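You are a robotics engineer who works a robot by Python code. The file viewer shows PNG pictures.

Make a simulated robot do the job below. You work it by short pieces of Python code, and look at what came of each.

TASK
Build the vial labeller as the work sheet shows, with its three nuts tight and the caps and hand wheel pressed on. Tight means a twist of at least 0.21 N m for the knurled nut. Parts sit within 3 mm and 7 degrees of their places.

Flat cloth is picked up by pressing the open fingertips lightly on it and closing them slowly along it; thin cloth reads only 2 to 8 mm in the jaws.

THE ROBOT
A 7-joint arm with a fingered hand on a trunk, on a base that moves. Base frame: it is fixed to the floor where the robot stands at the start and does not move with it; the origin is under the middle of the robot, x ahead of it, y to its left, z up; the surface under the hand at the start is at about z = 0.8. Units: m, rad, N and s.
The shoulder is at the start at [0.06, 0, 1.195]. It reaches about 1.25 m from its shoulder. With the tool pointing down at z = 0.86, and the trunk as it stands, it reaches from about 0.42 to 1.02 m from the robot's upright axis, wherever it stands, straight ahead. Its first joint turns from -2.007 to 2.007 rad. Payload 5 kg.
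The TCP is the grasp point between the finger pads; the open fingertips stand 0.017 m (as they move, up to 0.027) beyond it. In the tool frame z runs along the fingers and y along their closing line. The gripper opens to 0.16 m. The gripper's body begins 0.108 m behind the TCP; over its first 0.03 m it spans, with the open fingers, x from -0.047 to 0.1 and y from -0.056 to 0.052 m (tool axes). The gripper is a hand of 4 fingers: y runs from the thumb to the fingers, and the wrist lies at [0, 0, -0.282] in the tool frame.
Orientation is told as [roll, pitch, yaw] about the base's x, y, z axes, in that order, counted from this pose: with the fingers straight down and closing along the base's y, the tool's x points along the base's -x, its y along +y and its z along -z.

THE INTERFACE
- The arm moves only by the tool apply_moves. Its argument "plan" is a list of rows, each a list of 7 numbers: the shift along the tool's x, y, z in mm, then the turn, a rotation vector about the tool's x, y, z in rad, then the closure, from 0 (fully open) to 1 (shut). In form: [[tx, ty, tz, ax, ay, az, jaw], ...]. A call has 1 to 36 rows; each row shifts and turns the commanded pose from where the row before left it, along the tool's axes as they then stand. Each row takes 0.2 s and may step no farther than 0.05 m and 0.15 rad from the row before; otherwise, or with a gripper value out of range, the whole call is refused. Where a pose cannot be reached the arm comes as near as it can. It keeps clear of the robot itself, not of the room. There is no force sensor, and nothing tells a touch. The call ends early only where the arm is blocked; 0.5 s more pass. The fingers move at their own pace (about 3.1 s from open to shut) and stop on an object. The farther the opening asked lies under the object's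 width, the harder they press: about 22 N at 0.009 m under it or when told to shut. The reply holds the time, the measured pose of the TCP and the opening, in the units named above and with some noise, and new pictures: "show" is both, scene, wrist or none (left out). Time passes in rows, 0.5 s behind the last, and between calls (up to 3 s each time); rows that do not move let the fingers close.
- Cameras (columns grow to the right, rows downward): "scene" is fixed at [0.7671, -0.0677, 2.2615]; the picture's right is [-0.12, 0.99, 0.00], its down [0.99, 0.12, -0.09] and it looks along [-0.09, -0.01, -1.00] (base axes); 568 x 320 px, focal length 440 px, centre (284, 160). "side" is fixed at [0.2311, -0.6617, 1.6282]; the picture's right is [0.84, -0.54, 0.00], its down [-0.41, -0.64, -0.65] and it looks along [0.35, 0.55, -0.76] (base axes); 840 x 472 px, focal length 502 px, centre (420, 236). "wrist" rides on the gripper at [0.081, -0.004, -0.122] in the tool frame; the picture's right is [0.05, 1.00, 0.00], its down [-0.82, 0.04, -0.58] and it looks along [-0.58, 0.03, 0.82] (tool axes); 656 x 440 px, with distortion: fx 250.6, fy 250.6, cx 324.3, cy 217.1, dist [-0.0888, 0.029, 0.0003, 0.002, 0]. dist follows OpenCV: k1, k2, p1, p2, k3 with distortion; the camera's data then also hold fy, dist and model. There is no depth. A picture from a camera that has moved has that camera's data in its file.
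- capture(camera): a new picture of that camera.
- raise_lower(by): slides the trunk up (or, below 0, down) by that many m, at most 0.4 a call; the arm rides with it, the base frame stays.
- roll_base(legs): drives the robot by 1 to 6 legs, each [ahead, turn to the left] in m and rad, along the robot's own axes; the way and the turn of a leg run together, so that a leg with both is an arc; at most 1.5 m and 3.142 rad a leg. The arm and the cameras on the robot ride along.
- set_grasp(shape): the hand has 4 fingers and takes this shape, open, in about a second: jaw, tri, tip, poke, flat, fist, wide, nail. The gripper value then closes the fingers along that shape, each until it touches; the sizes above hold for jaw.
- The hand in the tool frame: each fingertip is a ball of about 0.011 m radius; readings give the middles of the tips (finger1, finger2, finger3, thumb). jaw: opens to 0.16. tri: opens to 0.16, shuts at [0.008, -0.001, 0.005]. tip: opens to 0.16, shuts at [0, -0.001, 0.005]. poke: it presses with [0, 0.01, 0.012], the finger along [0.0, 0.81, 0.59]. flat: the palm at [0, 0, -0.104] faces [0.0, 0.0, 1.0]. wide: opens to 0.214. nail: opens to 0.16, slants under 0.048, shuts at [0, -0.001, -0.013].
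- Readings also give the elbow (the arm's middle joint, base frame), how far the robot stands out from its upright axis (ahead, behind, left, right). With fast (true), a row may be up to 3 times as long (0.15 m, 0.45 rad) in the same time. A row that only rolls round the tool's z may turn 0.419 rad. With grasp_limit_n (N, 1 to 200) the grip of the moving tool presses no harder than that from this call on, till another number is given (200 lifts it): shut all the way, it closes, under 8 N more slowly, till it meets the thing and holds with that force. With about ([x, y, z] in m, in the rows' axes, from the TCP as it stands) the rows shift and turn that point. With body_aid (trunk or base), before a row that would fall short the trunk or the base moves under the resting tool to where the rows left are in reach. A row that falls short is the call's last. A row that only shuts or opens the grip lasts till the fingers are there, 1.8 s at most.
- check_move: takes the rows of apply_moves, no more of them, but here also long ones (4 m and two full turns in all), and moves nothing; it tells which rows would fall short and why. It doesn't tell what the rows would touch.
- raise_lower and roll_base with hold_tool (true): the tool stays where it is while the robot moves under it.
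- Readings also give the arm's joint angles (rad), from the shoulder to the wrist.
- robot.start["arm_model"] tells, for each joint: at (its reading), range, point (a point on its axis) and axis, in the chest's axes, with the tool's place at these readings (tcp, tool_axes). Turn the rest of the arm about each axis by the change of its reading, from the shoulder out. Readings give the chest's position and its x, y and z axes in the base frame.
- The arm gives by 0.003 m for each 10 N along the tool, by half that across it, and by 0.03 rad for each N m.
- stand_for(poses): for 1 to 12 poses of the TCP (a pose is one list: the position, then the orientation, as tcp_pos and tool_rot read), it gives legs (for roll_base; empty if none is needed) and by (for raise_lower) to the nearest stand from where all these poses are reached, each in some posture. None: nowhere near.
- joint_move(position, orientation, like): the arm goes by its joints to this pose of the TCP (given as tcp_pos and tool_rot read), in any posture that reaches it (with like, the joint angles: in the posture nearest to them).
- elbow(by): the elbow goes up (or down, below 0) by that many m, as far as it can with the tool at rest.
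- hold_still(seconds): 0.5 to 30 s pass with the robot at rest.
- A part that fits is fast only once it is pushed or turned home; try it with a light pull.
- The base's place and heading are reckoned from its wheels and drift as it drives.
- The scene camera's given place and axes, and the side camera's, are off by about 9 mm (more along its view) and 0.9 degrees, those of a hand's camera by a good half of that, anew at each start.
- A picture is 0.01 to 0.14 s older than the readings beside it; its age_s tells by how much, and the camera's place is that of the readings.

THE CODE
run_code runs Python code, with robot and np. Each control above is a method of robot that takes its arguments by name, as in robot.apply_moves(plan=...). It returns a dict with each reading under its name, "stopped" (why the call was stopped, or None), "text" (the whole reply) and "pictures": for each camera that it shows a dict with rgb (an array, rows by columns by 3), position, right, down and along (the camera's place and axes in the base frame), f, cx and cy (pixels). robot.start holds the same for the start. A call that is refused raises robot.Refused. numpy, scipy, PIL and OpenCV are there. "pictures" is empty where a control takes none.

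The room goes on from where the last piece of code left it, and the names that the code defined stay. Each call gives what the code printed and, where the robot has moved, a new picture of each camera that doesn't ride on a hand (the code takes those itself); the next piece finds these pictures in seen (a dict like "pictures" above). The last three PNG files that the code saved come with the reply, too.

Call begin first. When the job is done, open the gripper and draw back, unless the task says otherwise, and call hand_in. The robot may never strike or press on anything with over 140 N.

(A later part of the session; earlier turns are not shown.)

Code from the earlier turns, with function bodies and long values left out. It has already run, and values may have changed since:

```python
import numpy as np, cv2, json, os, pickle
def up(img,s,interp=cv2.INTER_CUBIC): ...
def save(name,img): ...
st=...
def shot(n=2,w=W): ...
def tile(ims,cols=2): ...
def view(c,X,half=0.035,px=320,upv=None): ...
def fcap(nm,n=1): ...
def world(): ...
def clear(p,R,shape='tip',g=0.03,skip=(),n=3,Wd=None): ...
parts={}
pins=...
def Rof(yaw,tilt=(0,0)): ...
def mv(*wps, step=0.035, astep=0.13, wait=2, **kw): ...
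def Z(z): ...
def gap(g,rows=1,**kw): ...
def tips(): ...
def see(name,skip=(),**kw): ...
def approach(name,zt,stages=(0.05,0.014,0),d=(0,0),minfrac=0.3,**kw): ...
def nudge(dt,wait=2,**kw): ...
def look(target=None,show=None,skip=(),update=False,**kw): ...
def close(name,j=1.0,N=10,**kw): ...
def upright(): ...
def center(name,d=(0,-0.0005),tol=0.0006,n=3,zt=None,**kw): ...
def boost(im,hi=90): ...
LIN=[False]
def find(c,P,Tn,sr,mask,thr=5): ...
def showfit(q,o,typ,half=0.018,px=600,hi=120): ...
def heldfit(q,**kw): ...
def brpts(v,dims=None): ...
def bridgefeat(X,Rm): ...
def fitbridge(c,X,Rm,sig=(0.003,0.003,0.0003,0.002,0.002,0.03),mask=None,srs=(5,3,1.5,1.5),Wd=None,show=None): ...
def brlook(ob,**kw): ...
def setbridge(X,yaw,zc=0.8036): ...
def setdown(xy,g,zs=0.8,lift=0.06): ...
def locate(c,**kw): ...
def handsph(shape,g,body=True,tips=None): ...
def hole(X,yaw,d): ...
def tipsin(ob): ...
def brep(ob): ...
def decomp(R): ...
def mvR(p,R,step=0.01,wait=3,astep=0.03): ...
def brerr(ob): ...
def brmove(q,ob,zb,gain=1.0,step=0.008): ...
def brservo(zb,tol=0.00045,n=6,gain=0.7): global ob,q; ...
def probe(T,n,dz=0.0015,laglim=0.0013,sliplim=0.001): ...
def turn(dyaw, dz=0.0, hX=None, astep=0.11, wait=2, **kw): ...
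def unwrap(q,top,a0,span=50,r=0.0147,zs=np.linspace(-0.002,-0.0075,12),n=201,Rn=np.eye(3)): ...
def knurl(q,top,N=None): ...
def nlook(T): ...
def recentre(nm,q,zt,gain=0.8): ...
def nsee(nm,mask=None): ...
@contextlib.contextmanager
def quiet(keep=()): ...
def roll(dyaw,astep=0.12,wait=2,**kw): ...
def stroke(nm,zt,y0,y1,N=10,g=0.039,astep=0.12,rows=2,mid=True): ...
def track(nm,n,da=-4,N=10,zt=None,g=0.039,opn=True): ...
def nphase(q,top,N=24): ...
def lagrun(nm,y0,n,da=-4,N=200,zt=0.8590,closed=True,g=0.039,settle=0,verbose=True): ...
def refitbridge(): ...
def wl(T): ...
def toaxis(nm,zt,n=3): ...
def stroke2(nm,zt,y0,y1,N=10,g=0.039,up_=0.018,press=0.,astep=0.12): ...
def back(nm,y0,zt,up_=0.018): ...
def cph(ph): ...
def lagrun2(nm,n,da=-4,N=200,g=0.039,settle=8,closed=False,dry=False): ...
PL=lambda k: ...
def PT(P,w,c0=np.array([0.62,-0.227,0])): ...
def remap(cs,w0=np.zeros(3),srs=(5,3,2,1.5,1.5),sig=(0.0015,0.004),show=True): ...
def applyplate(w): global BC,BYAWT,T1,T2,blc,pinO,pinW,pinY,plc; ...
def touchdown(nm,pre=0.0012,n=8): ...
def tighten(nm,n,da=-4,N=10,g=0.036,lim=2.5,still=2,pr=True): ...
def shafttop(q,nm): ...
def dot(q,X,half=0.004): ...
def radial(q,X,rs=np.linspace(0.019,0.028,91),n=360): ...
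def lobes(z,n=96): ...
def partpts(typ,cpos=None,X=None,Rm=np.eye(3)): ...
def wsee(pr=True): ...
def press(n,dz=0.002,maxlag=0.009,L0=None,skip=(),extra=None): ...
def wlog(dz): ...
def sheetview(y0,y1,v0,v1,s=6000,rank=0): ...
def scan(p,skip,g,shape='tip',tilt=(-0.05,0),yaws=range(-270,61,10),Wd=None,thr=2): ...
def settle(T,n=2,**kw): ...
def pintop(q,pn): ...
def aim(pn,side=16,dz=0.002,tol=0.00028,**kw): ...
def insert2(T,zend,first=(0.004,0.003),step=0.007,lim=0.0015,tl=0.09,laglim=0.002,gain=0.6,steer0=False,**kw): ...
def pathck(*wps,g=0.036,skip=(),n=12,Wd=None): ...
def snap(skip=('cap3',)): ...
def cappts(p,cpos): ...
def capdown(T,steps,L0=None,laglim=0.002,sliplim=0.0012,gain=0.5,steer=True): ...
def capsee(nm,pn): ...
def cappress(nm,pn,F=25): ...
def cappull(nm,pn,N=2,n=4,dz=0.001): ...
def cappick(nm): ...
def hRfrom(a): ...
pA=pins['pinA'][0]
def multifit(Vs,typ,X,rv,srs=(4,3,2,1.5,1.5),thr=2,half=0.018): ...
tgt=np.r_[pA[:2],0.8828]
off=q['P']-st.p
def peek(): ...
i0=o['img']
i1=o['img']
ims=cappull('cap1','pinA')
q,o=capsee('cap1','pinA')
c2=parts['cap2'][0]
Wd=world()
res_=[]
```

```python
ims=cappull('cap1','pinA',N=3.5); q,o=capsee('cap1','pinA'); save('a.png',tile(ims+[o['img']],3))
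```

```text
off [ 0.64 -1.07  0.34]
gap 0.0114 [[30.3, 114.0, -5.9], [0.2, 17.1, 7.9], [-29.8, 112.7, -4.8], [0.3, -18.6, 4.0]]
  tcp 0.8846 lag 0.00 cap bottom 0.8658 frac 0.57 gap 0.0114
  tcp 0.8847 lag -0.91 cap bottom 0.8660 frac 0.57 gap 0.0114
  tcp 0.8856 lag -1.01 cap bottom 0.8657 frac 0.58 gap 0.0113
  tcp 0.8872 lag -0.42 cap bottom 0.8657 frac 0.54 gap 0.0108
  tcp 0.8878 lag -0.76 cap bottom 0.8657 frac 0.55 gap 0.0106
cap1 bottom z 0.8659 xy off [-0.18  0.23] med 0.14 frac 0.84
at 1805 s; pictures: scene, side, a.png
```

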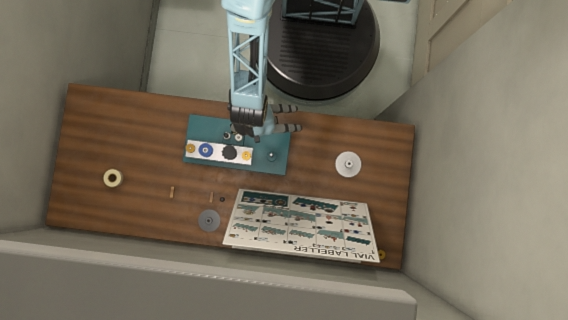

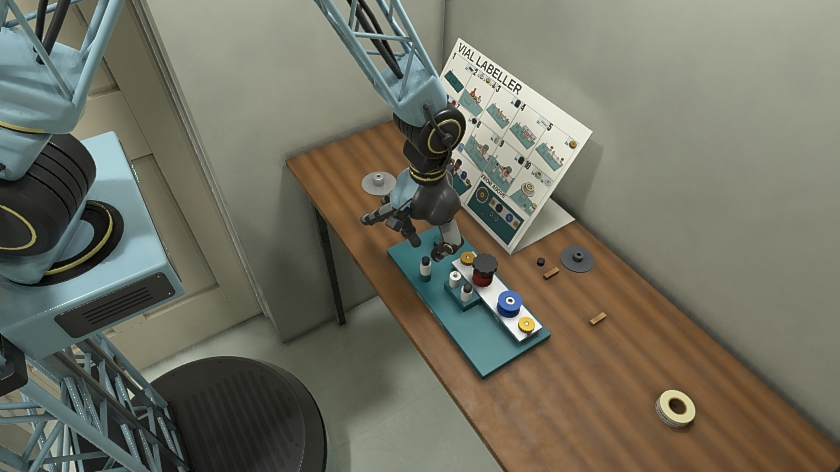

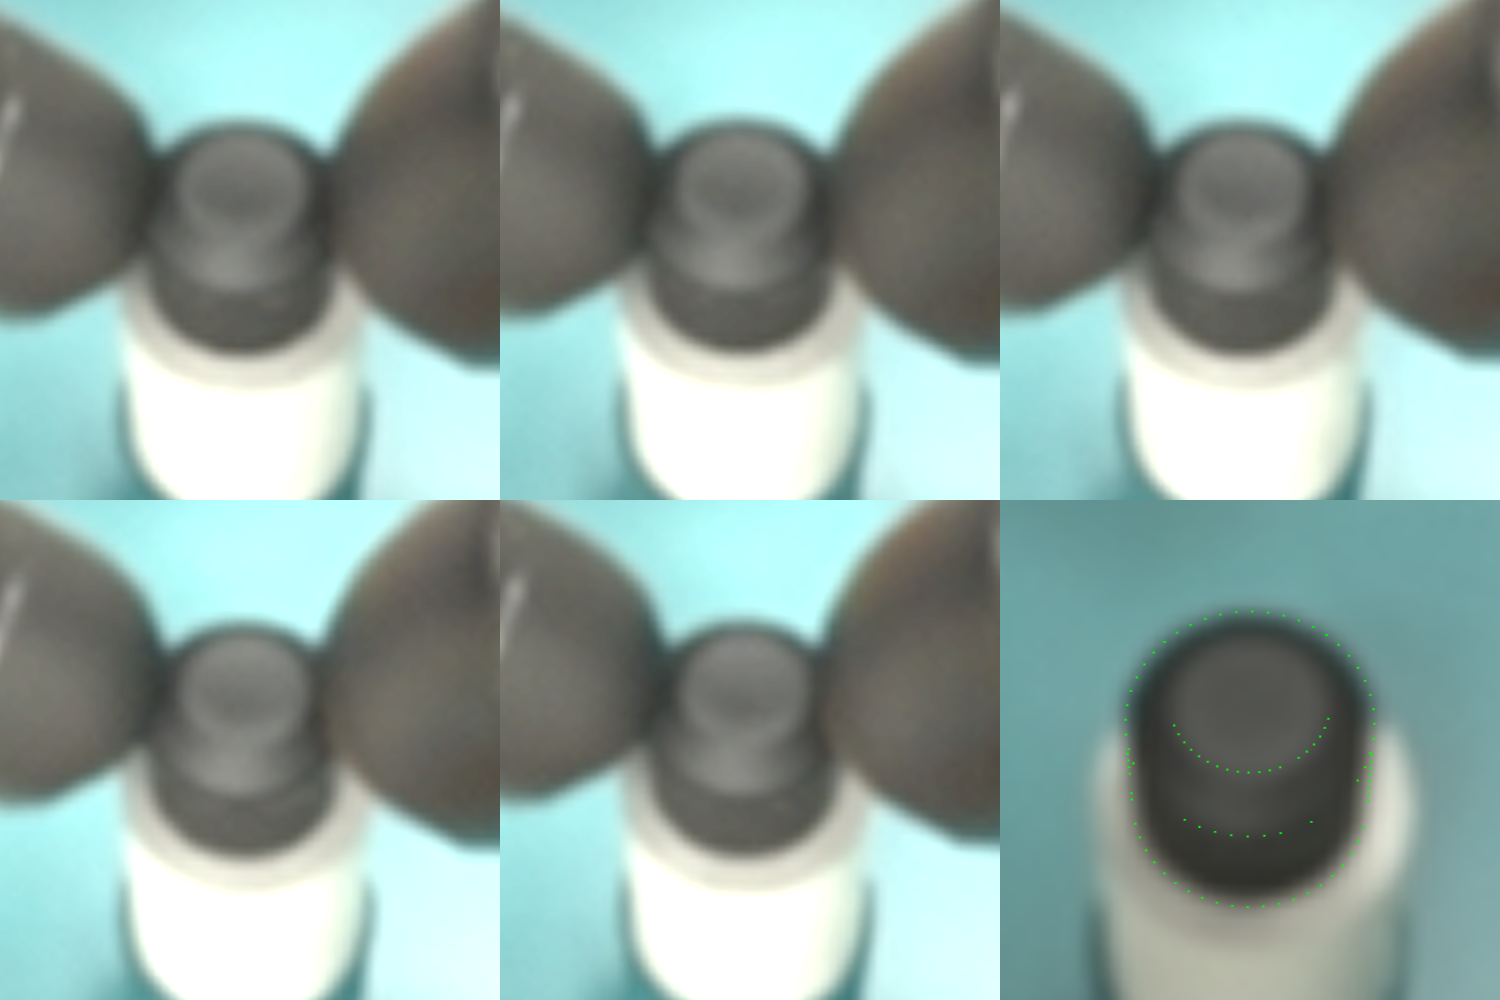

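```python
Wd=world(); print(list(Wd.keys()))
def search(c,skip,g,txs,tys,yaws,shape='tip',zc=0.8135,top=10):
    out=[]
    for yw in yaws:
        for tx in txs:
            for ty in tys:
                R_=Rof(np.radians(yw),(tx,ty)); p_=np.r_[c[:2],zc]-R_@[0,0,0.005]
                c_=clear(p_,R_,shape,g,tuple(skip)+('table',),3,Wd); out.append((c_[0][0],yw,tx,ty,c_))
    out.sort(key=lambda a:-a[0])
    for r_ in out[:top]: print('  ',r_[1:])
    return out
print('cap2 with disc'); _=search(c2,('cap2',),0.024,(0,-0.04),(0.1,0.15,0.2,0.25),range(-130,-50,5))
print('cap2 without disc'); _=search(c2,('cap2','disc'),0.024,(0,-0.04),(0.05,0.1,0.15),range(-130,-50,5))
print('disc'); _=search(parts['disc'][0],('disc',),0.034,(-0.04,),(-0.1,0,0.1),range(-270,61,5),zc=0.8185,top=14)
```

```text
['reel.0', 'reel.1', 'nut3.0', 'disc.0', 'disc.1', 'cap2.0', 'cap2.1', 'gearY.0', 'gearW.0', 'gearW.1', 'gearO.0', 'gearO.1', 'sp2.0', 'sp1.0', 'roll.0', 'nut1.0', 'nut2.0', 'red.0', 'blue.0', 'wheel.0', 'wheel.1', 'rol2.0', 'rol3.0', 'rol1.0', 'cap3.0', 'cap3.1', 'cap1.0', 'cap1.1', 'post', 'stud1', 'stud2', 'pinA', 'pinB', 'pinC', 'ped1', 'ped2', 'plate', 'block', 'sheet', 'foot', 'stick1', 'stick2', 'bridge', 'table', 'wallL', 'wallB']
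cap2 with disc
   (-65, -0.04, 0.2, [(6.3, 'sheet'), (6.7, 'disc.0'), (7.7, 'foot')])
   (-65, -0.04, 0.25, [(6.3, 'disc.0'), (7.5, 'stick2'), (9.1, 'foot')])
   (-60, -0.04, 0.25, [(5.6, 'stick2'), (7.1, 'sheet'), (9.1, 'foot')])
   (-60, 0, 0.25, [(5.4, 'foot'), (6.1, 'stick2'), (7.4, 'sheet')])
   (-65, 0, 0.25, [(4.9, 'disc.0'), (5.4, 'foot'), (7.9, 'stick2')])
   (-65, 0, 0.2, [(4.0, 'foot'), (5.6, 'disc.0'), (6.7, 'sheet')])
   (-55, -0.04, 0.25, [(3.1, 'sheet'), (3.9, 'stick2'), (7.4, 'foot')])
   (-55, 0, 0.25, [(3.0, 'sheet'), (4.1, 'foot'), (4.5, 'stick2')])
   (-60, 0, 0.2, [(2.7, 'sheet'), (4.0, 'foot'), (6.4, 'stick2')])
   (-60, -0.04, 0.2, [(2.2, 'sheet'), (5.9, 'stick2'), (7.7, 'foot')])
cap2 without disc
   (-95, -0.04, 0.15, [(18.2, 'stick2'), (18.7, 'sheet'), (21.7, 'foot')])
   (-90, -0.04, 0.15, [(15.1, 'foot'), (16.8, 'sheet'), (18.8, 'stick2')])
   (-95, 0, 0.15, [(14.1, 'sheet'), (18.2, 'stick2'), (19.6, 'foot')])
   (-100, -0.04, 0.15, [(14.0, 'sheet'), (16.3, 'stick2'), (21.9, 'wallB')])
   (-90, 0, 0.15, [(12.6, 'foot'), (16.1, 'sheet'), (18.8, 'stick2')])
   (-95, -0.04, 0.1, [(12.5, 'sheet'), (18.2, 'stick2'), (20.7, 'foot')])
   (-95, 0, 0.1, [(12.0, 'sheet'), (18.1, 'stick2'), (18.8, 'foot')])
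   (-100, -0.04, 0.1, [(11.3, 'sheet'), (16.3, 'stick2'), (21.6, 'wallB')])
   (-90, -0.04, 0.1, [(10.3, 'sheet'), (13.9, 'foot'), (18.8, 'stick2')])
   (-85, -0.04, 0.15, [(9.8, 'foot'), (14.7, 'sheet'), (16.6, 'stick2')])
disc
   (-235, -0.04, 0, [(8.2, 'wallB'), (14.1, 'stick2'), (15.0, 'sheet')])
   (-240, -0.04, 0, [(7.3, 'stick2'), (7.7, 'wallB'), (17.8, 'sheet')])
   (-15, -0.04, 0, [(6.7, 'foot'), (14.5, 'wallB'), (21.9, 'sheet')])
   (-10, -0.04, 0, [(6.7, 'foot'), (19.1, 'sheet'), (19.6, 'wallB')])
   (-5, -0.04, 0, [(6.7, 'foot'), (15.9, 'sheet'), (18.6, 'wallB')])
   (0, -0.04, 0, [(6.7, 'foot'), (12.7, 'sheet'), (17.6, 'wallB')])
   (5, -0.04, 0, [(6.7, 'foot'), (9.4, 'sheet'), (16.6, 'wallB')])
   (-270, -0.04, -0.1, [(6.2, 'wallB'), (6.7, 'cap2.0'), (6.9, 'cap2.1')])
   (-265, -0.04, 0, [(6.2, 'wallB'), (8.7, 'cap2.0'), (10.1, 'cap2.1')])
   (10, -0.04, 0, [(5.5, 'sheet'), (6.7, 'foot'), (15.6, 'wallB')])
   (-230, -0.04, 0, [(5.0, 'wallB'), (12.7, 'sheet'), (21.3, 'stick2')])
   (-160, -0.04, 0.1, [(5.0, 'wallB'), (16.2, 'sheet'), (40.3, 'stick2')])
   (-20, -0.04, 0, [(5.0, 'wallB'), (6.7, 'foot'), (22.6, 'sheet')])
   (-270, -0.04, 0, [(4.6, 'cap2.0'), (5.4, 'cap2.1'), (6.2, 'wallB')])
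at 1805 s; pictures: none, as the robot has not moved
```

```python
dc=parts['disc'][0]
wp=[(Z(0.96),),([0.64,-0.36,0.96],-10,(-0.04,0)),([0.80,-0.46,0.94],),([dc[0],-0.46,0.90],),(Z(0.85),),([dc[0],-0.38,0.85],)]
m=pathck(*wp,([dc[0],dc[1],0.848],),(Z(0.8235),),g=0.034,skip=('disc',))
gap(0.034,1,grasp_limit_n=7); mv(*wp[:3],wait=2); print(st.r['elbow'])
c=shot(); q=locate(c); save('a.png',up(q['rgb'],2))
```

```text
leg [ 0.571 -0.167  0.96 ] 18.0 (25.7, 'cap1.1', np.float64(0.0))
  leg [ 0.64 -0.36  0.96] -10 (54.8, 'wheel.1', np.float64(0.73))
  leg [ 0.8  -0.46  0.94] -10 (52.9, 'wheel.1', np.float64(0.18))
  leg [ 0.877 -0.46   0.9  ] -10 (19.6, 'wallB', np.float64(1.0))
  leg [ 0.877 -0.46   0.85 ] -10 (19.6, 'wallB', np.float64(0.0))
  leg [ 0.877 -0.38   0.85 ] -10 (19.6, 'wallB', np.float64(0.0))
  leg [ 0.877 -0.293  0.848] -10 (8.8, 'sheet', np.float64(1.0))
  leg [ 0.877 -0.293  0.824] -10 (6.3, 'table', np.float64(1.0))
[0.4244, -0.2739, 1.406]
locate: n 41 med px 0.23 true-cmd mm [ 0.05 -2.61  0.99] rot [-1.3  2.4  4.2] vs blend [ 0.47 -0.11 -1.35] sd [0.44 0.5  0.39]
at 1809 s; pictures: scene, side, a.png
```

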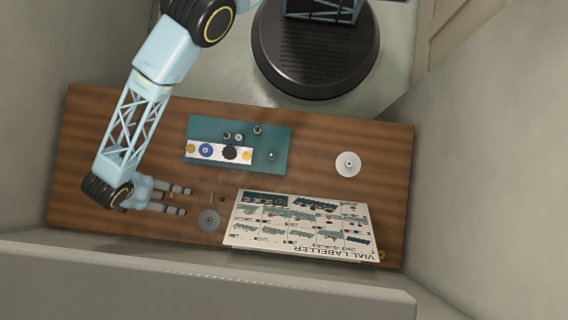

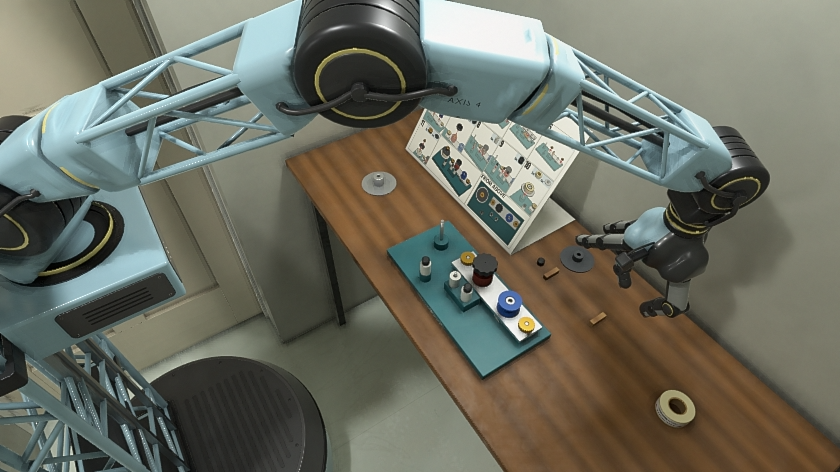

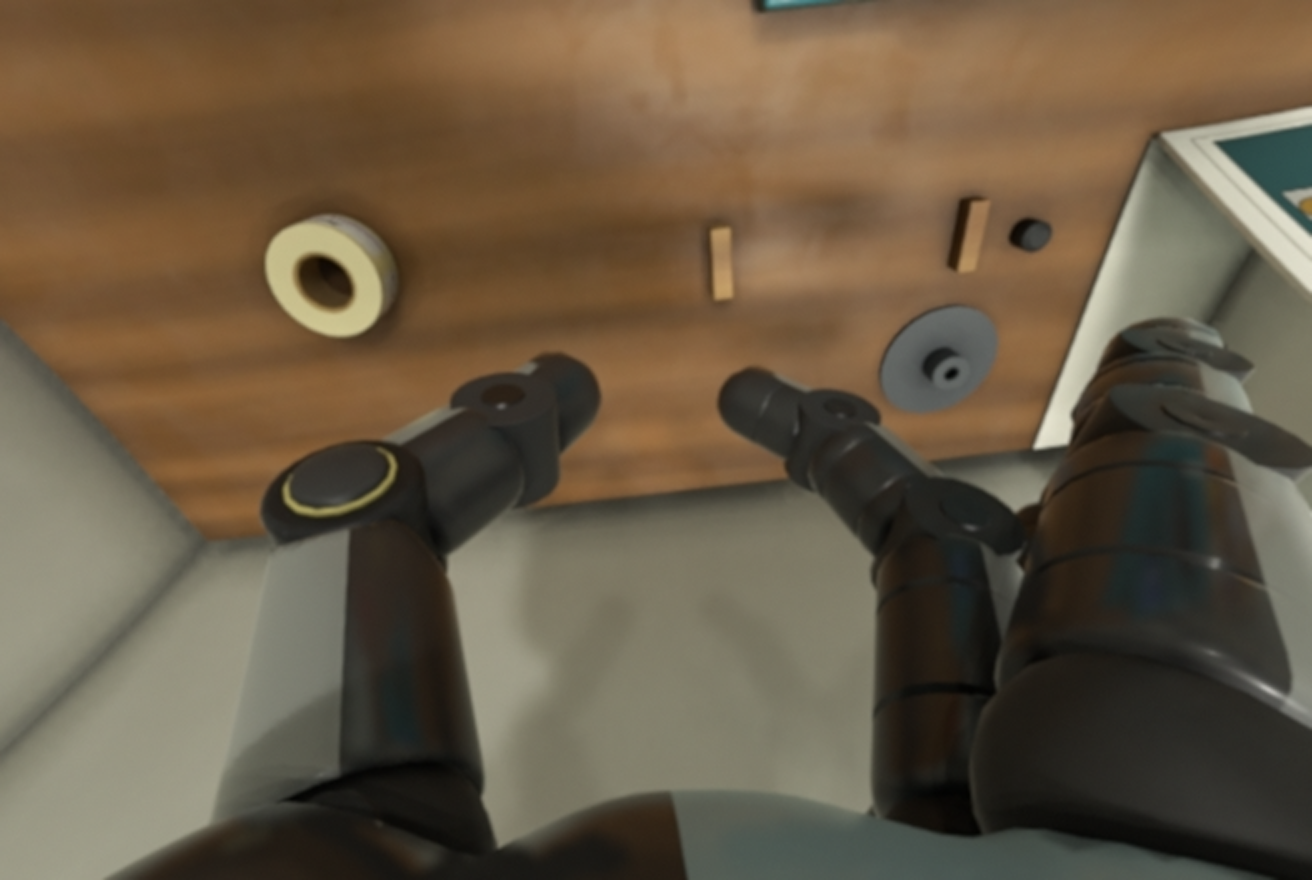

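```python
for ty in (0,-0.03,-0.05):
    for tx in (-0.04,-0.06):
        print(tx,ty,clear(np.r_[dc[:2],0.843],Rof(np.radians(-10),(tx,ty)),'tip',0.034,('disc','table'),3),clear(np.r_[dc[:2],0.8235],Rof(np.radians(-10),(tx,ty)),'tip',0.034,('disc','table'),3))
wp=[([dc[0],-0.46,0.88],None,(-0.05,-0.03)),(Z(0.845),),([dc[0],-0.36,0.843],)]
m=pathck(*wp,g=0.034); assert m>5
mv(*wp,wait=3,step=0.02); print(st.r['elbow'])
q,o=see('disc'); save('a.png',up(q['rgb'],2)); 
s_=fcap('side'); save('b.png',up(s_['rgb'][20:330,430:760],3))
```

```text
-0.04 0 [(10.8, 'sheet'), (19.6, 'wallB'), (26.2, 'foot')] [(6.7, 'foot'), (19.0, 'sheet'), (19.6, 'wallB')]
-0.06 0 [(11.1, 'sheet'), (20.6, 'wallB'), (28.1, 'foot')] [(8.6, 'foot'), (19.3, 'sheet'), (20.6, 'wallB')]
-0.04 -0.03 [(9.4, 'sheet'), (25.0, 'wallB'), (25.3, 'foot')] [(5.8, 'foot'), (17.4, 'sheet'), (25.0, 'wallB')]
-0.06 -0.03 [(9.6, 'sheet'), (25.1, 'wallB'), (27.2, 'foot')] [(7.7, 'foot'), (17.8, 'sheet'), (25.1, 'wallB')]
-0.04 -0.05 [(8.4, 'sheet'), (24.7, 'foot'), (25.4, 'wallB')] [(5.2, 'foot'), (16.4, 'sheet'), (25.4, 'wallB')]
-0.06 -0.05 [(8.7, 'sheet'), (25.5, 'wallB'), (26.6, 'foot')] [(7.1, 'foot'), (16.8, 'sheet'), (25.5, 'wallB')]
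  leg [ 0.877 -0.46   0.88 ] -10.0 (25.1, 'wallB', np.float64(1.0))
  leg [ 0.877 -0.46   0.845] -10.0 (25.1, 'wallB', np.float64(0.0))
  leg [ 0.877 -0.36   0.843] -10.0 (14.0, 'disc.1', np.float64(0.73))
[0.4823, -0.2323, 1.3412]
locate: n 20 med px 0.18 true-cmd mm [ 1.35 -1.91  1.07] rot [-1.3 -0.5  3.1] vs blend [ 0.11 -0.78 -0.27] sd [0.31 0.5  0.65]
disc seen at [ 0.8774 -0.2923  0.8   ] moved mm [0.08 1.16] med 0.31 n 98/120 frac 0.57
at 1813 s; pictures: scene, side, a.png, b.png
```

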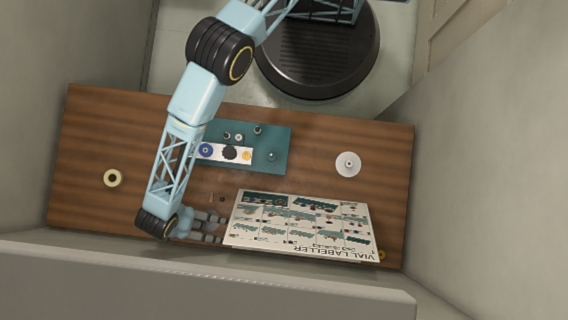

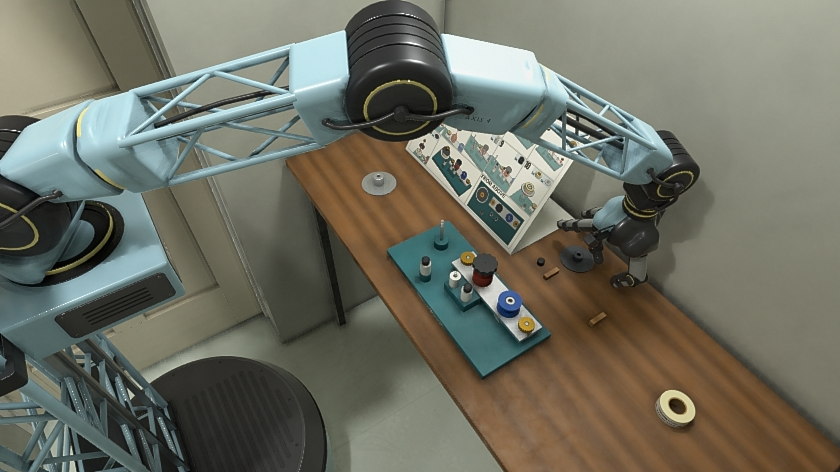

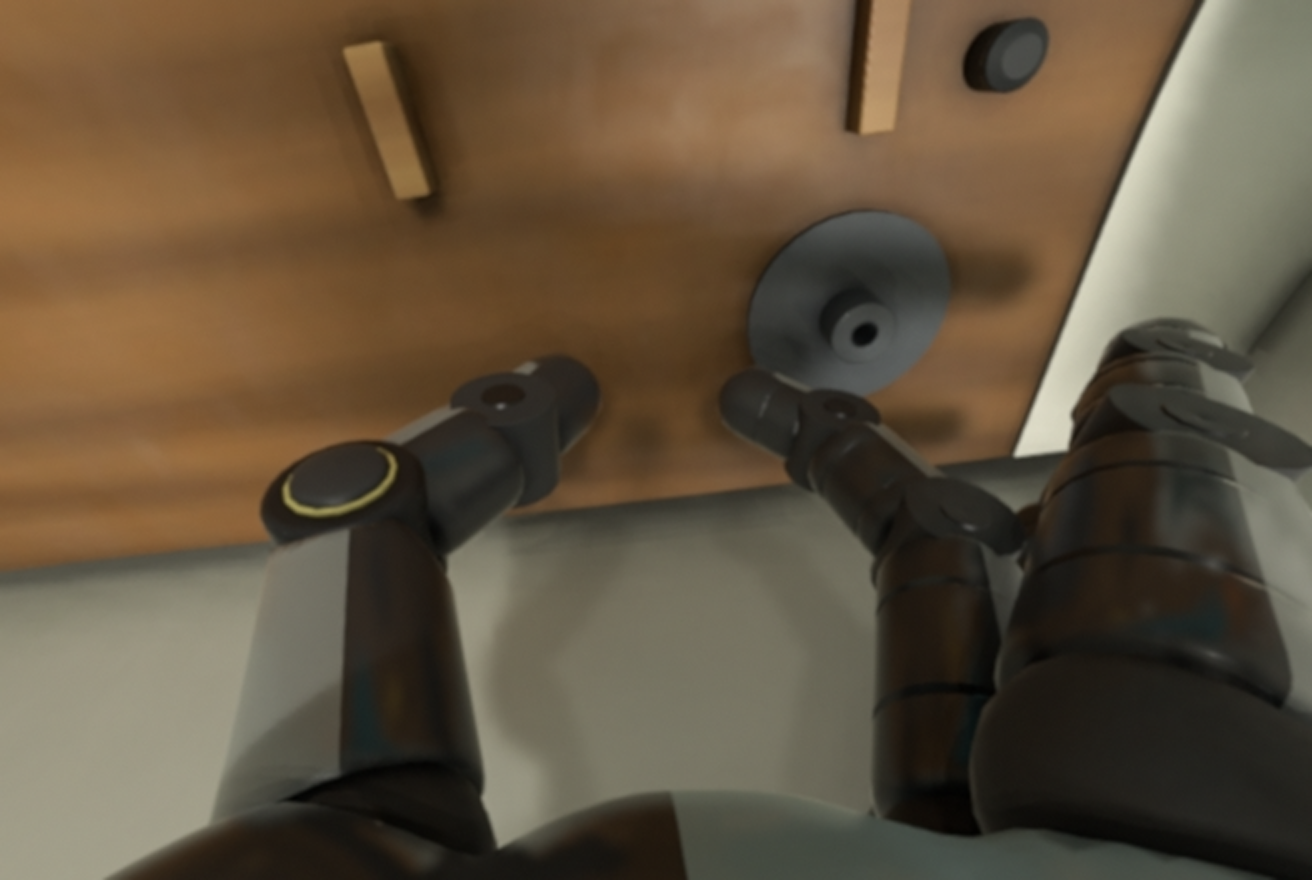

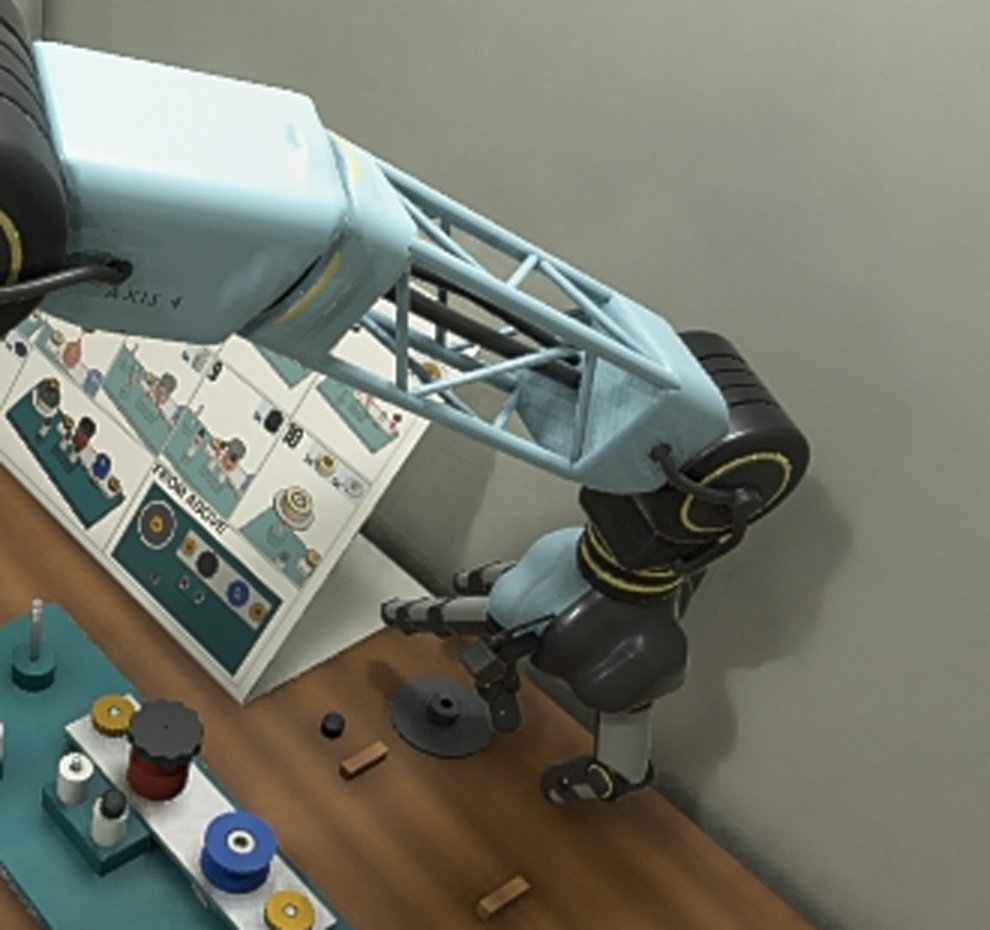

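```python
dc=np.r_[o['X'][:2],0.8]; parts['disc']=(dc,'disc'); off=q['P']-st.p; print(tips())
wp=[(np.r_[dc[0],-0.325,0.841]-off,),(np.r_[dc[:2],0.840]-off,)]
m=pathck(*wp,g=0.034); assert m>2
mv(*wp,wait=3,step=0.01)
q,o=approach('disc',0.8235,stages=(0.015,0.005,0),minfrac=0.2); q,o=center('disc',zt=0.8225); print(tips())
s_=fcap('side'); save('c.png',up(s_['rgb'][60:300,450:720],3))
```

```text
[[29.5, 124.2, -12.8], [-0.2, 26.9, 5.3], [-29.7, 124.4, -14.6], [-0.6, -29.1, 4.8]]
  leg [ 0.876 -0.323  0.84 ] -10.0 (7.3, 'disc.1', np.float64(1.0))
  leg [ 0.876 -0.29   0.839] -10.0 (6.9, 'disc.1', np.float64(0.36))
locate: n 18 med px 0.08 true-cmd mm [ 1.33 -1.71  1.65] rot [-0.   0.1  2.8] vs blend [-0.   -0.21 -0.15] sd [0.17 0.32 0.72]
disc seen at [ 0.8774 -0.2927  0.8001] moved mm [-0.09 -0.46] med 0.30 n 92/120 frac 0.60
  part in tool frame mm [ 2.81 -1.01 39.99]
locate: n 20 med px 0.15 true-cmd mm [ 1.26 -1.81  0.48] rot [0.2 1.5 2.8] vs blend [ 0.13 -0.18  0.01] sd [0.15 0.29 0.67]
disc seen at [ 0.8774 -0.2927  0.8002] moved mm [-0.08 -0.43] med 0.34 n 84/120 frac 0.53
  part in tool frame mm [ 0.72 -1.22 27.11]
locate: n 20 med px 0.09 true-cmd mm [ 1.37 -2.12  1.17] rot [0.9 0.9 2.6] vs blend [ 0.25 -0.1   0.07] sd [0.15 0.29 0.67]
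disc seen at [ 0.8774 -0.2927  0.8002] moved mm [-0.08 -0.48] med 0.41 n 87/120 frac 0.53
  part in tool frame mm [ 0.85 -0.98 23.95]
locate: n 22 med px 0.10 true-cmd mm [ 1.38 -2.09  1.08] rot [0.9 0.8 2.6] vs blend [ 0.26 -0.07 -0.02] sd [0.15 0.29 0.67]
disc seen at [ 0.8773 -0.2928  0.8002] moved mm [-0.01 -0.02] med 0.42 n 87/120 frac 0.57
  part off the pinch (tool mm) [0.36 0.35 1.61] tcp z 0.8241
locate: n 20 med px 0.13 true-cmd mm [ 1.69 -2.57  1.16] rot [-0.3 -0.2  3.2] vs blend [ 0.32 -0.82 -0.04] sd [0.15 0.29 0.67]
disc seen at [ 0.8774 -0.2927  0.8001] moved mm [0.02 0.06] med 0.38 n 85/120 frac 0.47
  part off the pinch (tool mm) [0.44 0.58 0.42] tcp z 0.8229
[[29.5, 124.2, -12.8], [-0.2, 26.9, 5.3], [-29.7, 124.4, -14.6], [-0.2, -30.4, 3.9]]
at 1819 s; pictures: scene, side, a.png, b.png, c.png
```

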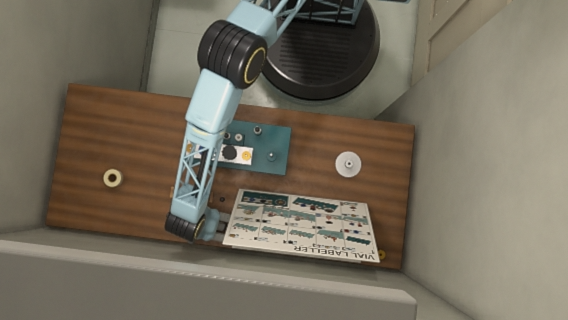

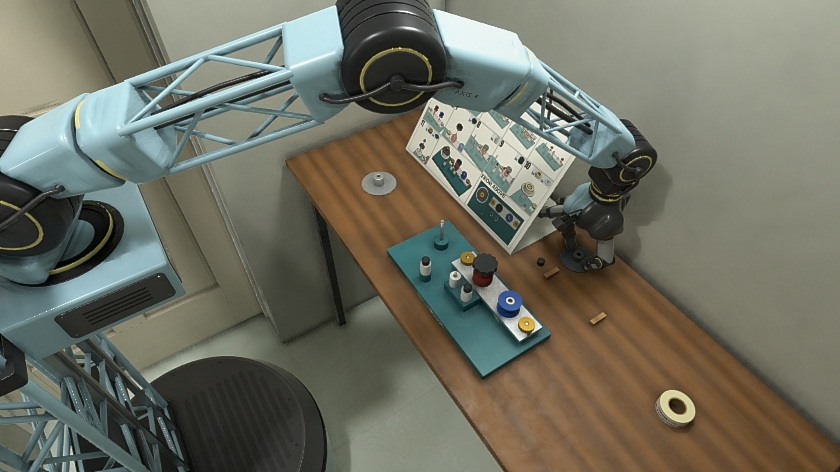

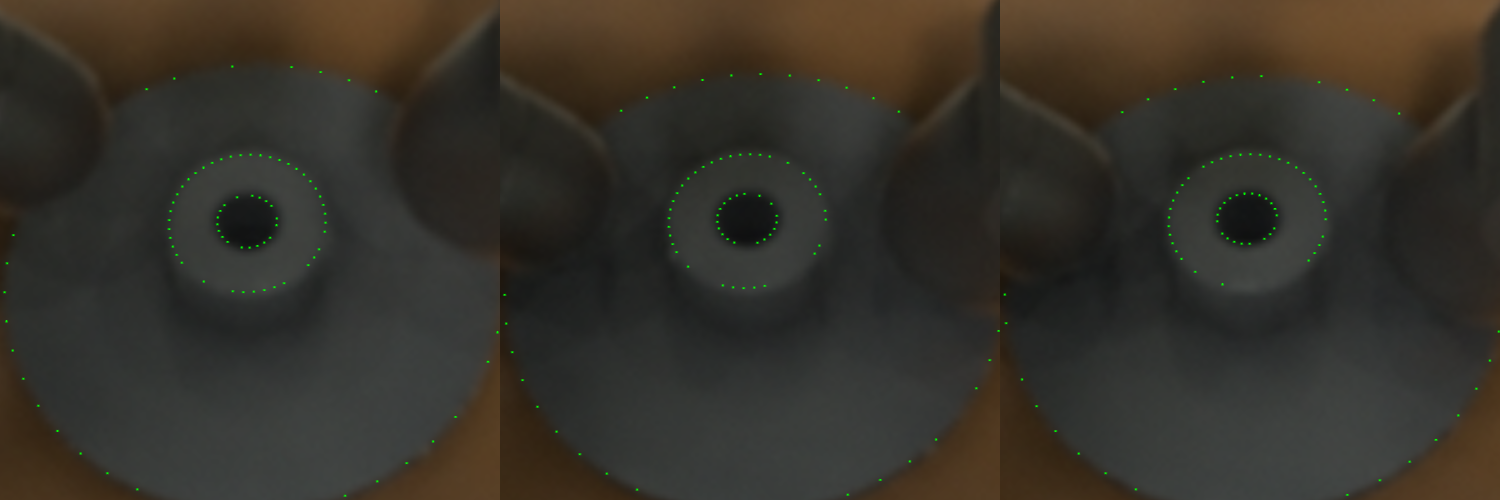

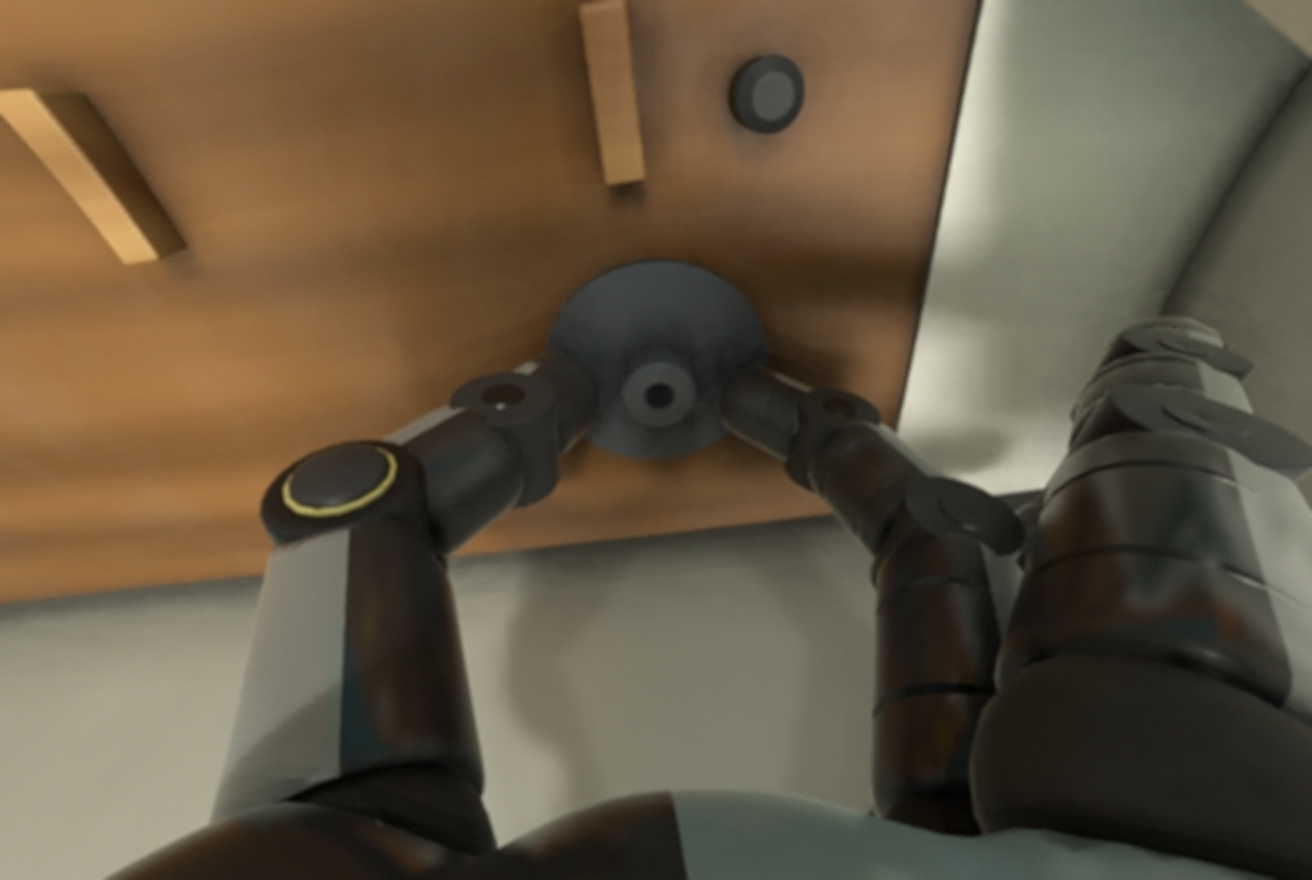

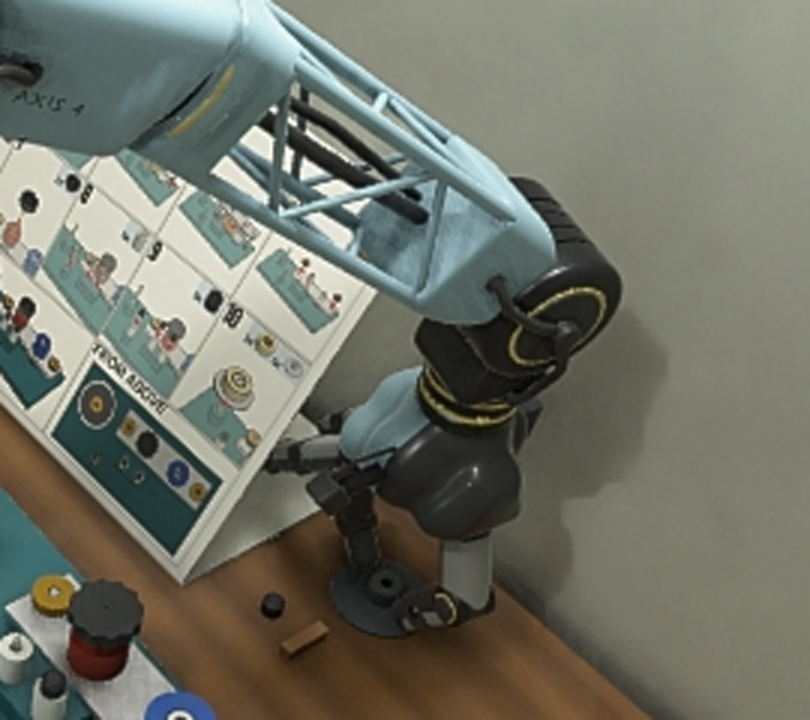

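```python
q,o=close('disc',1.0,7); i0=o['img']
mv((st.p+[0,0,0.006],None,None,0.003),wait=2); print(st.r['finger_gap'],tips())
q,o=look(); i1=o['img']
mv((st.p+[0,-0.11,0],None,None,0.012),wait=2); print(st.r['finger_gap'],tips())
q,o=look(); save('a.png',tile([i0,i1,o['img']],3))
```

```text
gap 0.0168 [[29.5, 106.9, -1.8], [0.5, 18.0, 6.7], [-30.5, 106.1, -1.3], [0.0, -21.4, 4.5]]
locate: n 18 med px 0.07 true-cmd mm [ 1.71 -2.53  1.12] rot [ 0.7 -0.6  3.2] vs blend [ 0.32 -0.79 -0.13] sd [0.15 0.3  0.67]
disc seen at [ 0.8775 -0.293   0.8001] moved mm [ 0.17 -0.26] med 0.39 n 66/120 frac 0.33
  part in tool [ 0.79 -1.14 22.67]
0.016 [[29.7, 96.1, 4.3], [0.8, 18.6, 7.0], [-29.7, 94.8, 5.2], [0.0, -21.4, 4.5]]
locate: n 19 med px 0.12 true-cmd mm [ 1.32 -2.53  0.39] rot [0.8 0.3 1.9] vs blend [ 0.33 -0.11  0.06] sd [0.15 0.31 0.7 ]
held: bottom in tool mm [ 1.06 -1.44 22.4 ] axis(world) [-0.015  0.015] sd [0.15 0.11 0.27 8.6  6.03] med 0.36 frac 0.43
0.016 [[29.7, 93.9, 4.7], [0.8, 18.6, 7.0], [-30.4, 94.4, 3.9], [0.0, -21.4, 4.5]]
locate: n 8 med px 0.08 true-cmd mm [ 1.1  -2.46  1.05] rot [0.2 0.3 2.2] vs blend [ 0.28 -0.16 -0.13] sd [0.4  0.61 0.62]
held: bottom in tool mm [ 0.93 -1.43 22.73] axis(world) [-0.017  0.021] sd [0.14 0.12 0.27 8.56 6.2 ] med 0.25 frac 0.41
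at 1824 s; pictures: scene, side, a.png
```

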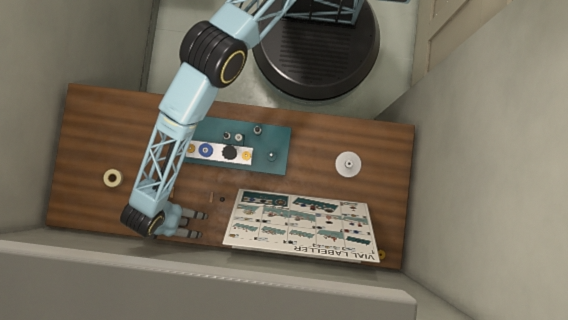

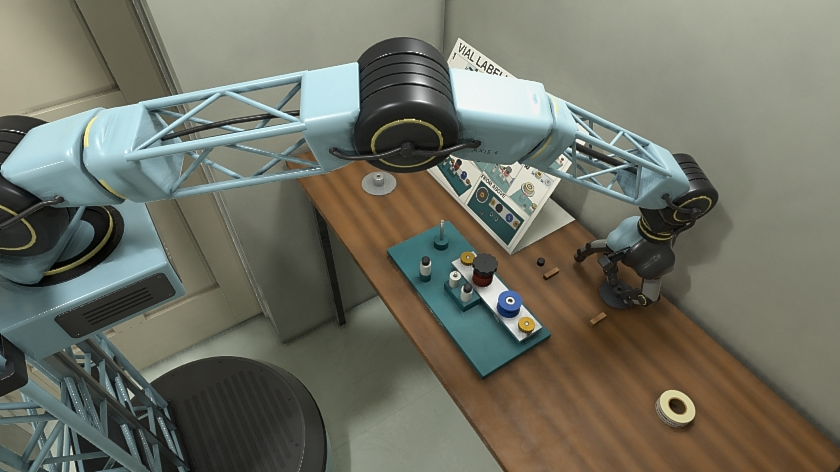

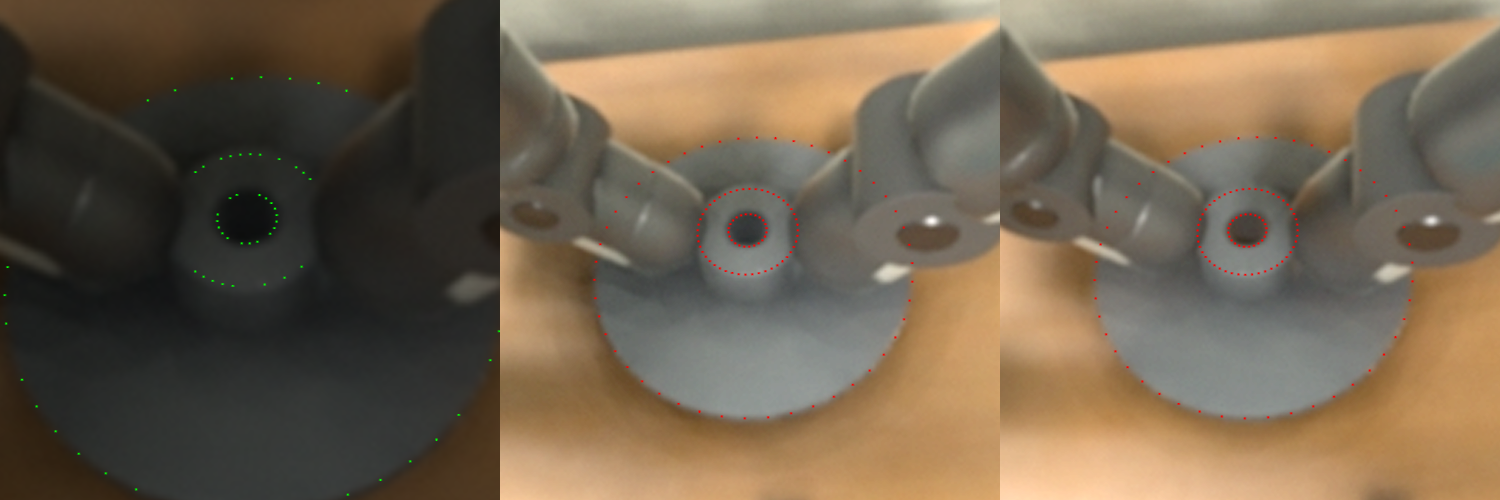

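```python
wp=[([0.87,-0.45,0.86],),([0.80,-0.50,0.865],),([0.64,-0.55,0.86],),(Z(0.823),)]
m=pathck(*wp,g=0.034,skip=('table',)); assert m>5
mv(*wp[:3],wait=2,step=0.025)
q,o=setdown([0.64,-0.55],0.034); save('a.png',o['img'])
Wd=world(); _=search(c2,('cap2',),0.026,(0,),(0.05,0.08,0.1,0.12),range(-105,-80,5),top=8)
for pn,sk in (('pinB',('pinB','rol3')),):
    for yw in (-240,-235,-230,-225,-220,-60,-55,-50):
        for ty in (0,0.08): print(yw,ty,clear(np.r_[pins[pn][0][:2],0.883],Rof(np.radians(yw),(0,ty)),'tip',0.026,sk,2,Wd))
```

```text
leg [ 0.87 -0.45  0.86] -10.0 (26.5, 'wallB', np.float64(0.0))
  leg [ 0.8   -0.5    0.865] -10.0 (32.4, 'wallB', np.float64(0.0))
  leg [ 0.64 -0.55  0.86] -10.0 (23.4, 'nut1.0', np.float64(0.82))
  leg [ 0.64  -0.55   0.823] -10.0 (19.3, 'plate', np.float64(1.0))
set at [ 0.6407 -0.5518  0.8002]
locate: n 71 med px 0.22 true-cmd mm [ 2.43 -2.21  1.47] rot [-0.8 -1.   2.9] vs blend [ 0.75 -0.02  0.31] sd [0.56 0.39 0.39]
disc seen at [ 0.6413 -0.5525  0.8   ] moved mm [ 0.58 -0.67] med 0.21 n 106/120 frac 0.78
   (-95, 0, 0.12, [(12.8, 'sheet'), (18.2, 'stick2'), (19.1, 'foot')])
   (-95, 0, 0.1, [(12.0, 'sheet'), (18.2, 'stick2'), (18.8, 'foot')])
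   (-90, 0, 0.12, [(12.0, 'foot'), (12.1, 'sheet'), (19.0, 'stick2')])
   (-95, 0, 0.08, [(9.6, 'sheet'), (18.2, 'stick2'), (18.5, 'foot')])
   (-90, 0, 0.1, [(9.5, 'sheet'), (11.6, 'foot'), (19.0, 'stick2')])
   (-100, 0, 0.12, [(7.9, 'sheet'), (16.2, 'stick2'), (20.8, 'wallB')])
   (-100, 0, 0.1, [(6.8, 'sheet'), (16.2, 'stick2'), (20.7, 'wallB')])
   (-90, 0, 0.08, [(6.8, 'sheet'), (11.2, 'foot'), (19.0, 'stick2')])
-240 0 [(6.4, 'wheel.1'), (13.7, 'cap3.0')]
-240 0.08 [(7.3, 'wheel.1'), (13.2, 'cap3.0')]
-235 0 [(9.1, 'wheel.1'), (11.7, 'cap3.0')]
-235 0.08 [(10.0, 'wheel.1'), (11.2, 'cap3.0')]
-230 0 [(9.7, 'cap3.0'), (10.5, 'rol2.0')]
-230 0.08 [(9.2, 'cap3.0'), (10.1, 'rol2.0')]
-225 0 [(7.5, 'cap3.0'), (8.8, 'rol2.0')]
-225 0.08 [(7.2, 'cap3.0'), (8.5, 'rol2.0')]
-220 0 [(5.3, 'cap3.0'), (7.3, 'rol2.0')]
-220 0.08 [(5.2, 'cap3.0'), (7.0, 'rol2.0')]
-60 0 [(7.5, 'wheel.1'), (13.1, 'cap3.0')]
-60 0.08 [(6.6, 'wheel.1'), (13.5, 'cap3.0')]
-55 0 [(10.5, 'wheel.1'), (10.9, 'cap3.0')]
-55 0.08 [(9.8, 'wheel.1'), (11.3, 'cap3.0')]
-50 0 [(8.7, 'cap3.0'), (10.6, 'post')]
-50 0.08 [(9.0, 'cap3.0'), (10.8, 'post')]
at 1834 s; pictures: scene, side, a.png
```

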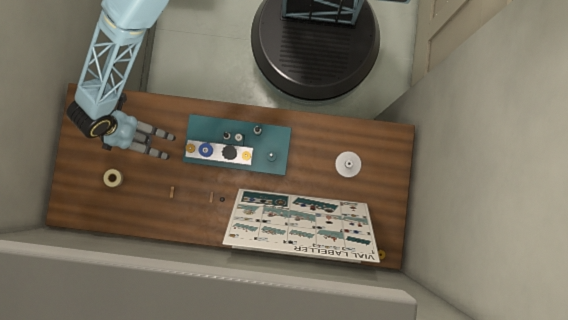

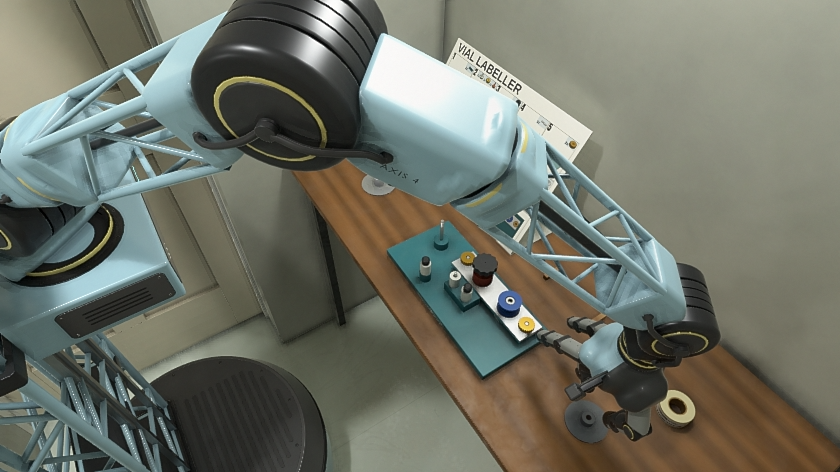

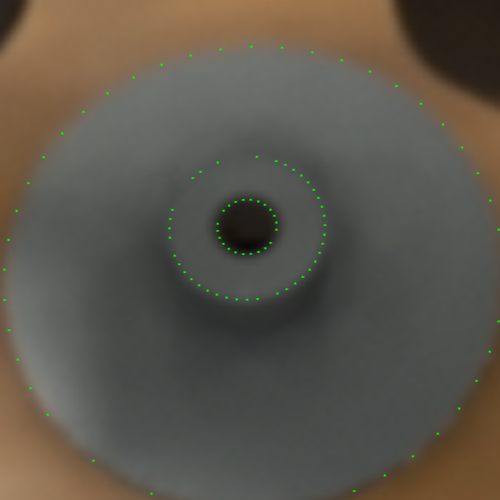

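```python
wp=[(Z(0.94),),([0.72,-0.42,0.95],-95,(0,0.09)),([c2[0],-0.30,0.93],),([c2[0],c2[1],0.88],),(Z(0.85),)]
m=pathck(*wp,(Z(0.8185),),g=0.026,skip=('cap2','table')); assert m>5
gap(0.027,1); mv(*wp[:4],wait=2,step=0.025); print(st.r['elbow'])
LIN[0]=True
try:
    q,o=approach('cap2',0.8195,stages=(0.04,0.014,0.003))
finally: LIN[0]=False
```

```text
leg [ 0.64 -0.55  0.94] -10.0 (47.1, 'nut1.0', np.float64(0.0))
  leg [ 0.72 -0.42  0.95] -95 (84.2, 'nut1.0', np.float64(0.18))
  leg [ 0.804 -0.3    0.93 ] -95 (21.6, 'wallB', np.float64(1.0))
  leg [ 0.804 -0.259  0.88 ] -95 (14.9, 'sheet', np.float64(1.0))
  leg [ 0.804 -0.259  0.85 ] -95 (14.4, 'sheet', np.float64(1.0))
  leg [ 0.804 -0.259  0.818] -95 (10.5, 'sheet', np.float64(1.0))
[0.4749, -0.1348, 1.4474]
locate: n 83 med px 0.33 true-cmd mm [ 1.3  -1.58  1.94] rot [0.2 1.3 1. ] vs blend [ 0.55  0.01 -0.54] sd [0.3  0.31 0.42]
cap2 seen at [ 0.8042 -0.2578  0.8   ] moved mm [-0.16  1.48] med 0.14 n 57/100 frac 0.51
  part in tool frame mm [-2.62 -1.65 61.45]
locate: n 63 med px 0.23 true-cmd mm [ 1.44 -1.05  2.59] rot [-0.6  1.1  1.5] vs blend [ 0.3   0.2  -0.09] sd [0.23 0.3  0.39]
cap2 seen at [ 0.8045 -0.258   0.8   ] moved mm [0.14 1.25] med 0.32 n 56/106 frac 0.39
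  part in tool frame mm [-3.78  0.27 33.93]
locate: n 67 med px 0.37 true-cmd mm [ 1.39 -1.83  1.99] rot [-1.7  2.6  1.5] vs blend [ 0.73 -0.13  0.55] sd [0.32 0.41 0.4 ]
cap2 seen at [ 0.8045 -0.2583  0.8   ] moved mm [0.19 0.98] med 0.27 n 61/106 frac 0.43
  part in tool frame mm [-1.41  0.11 21.85]
at 1844 s; pictures: scene, side, a.png, b.png
```

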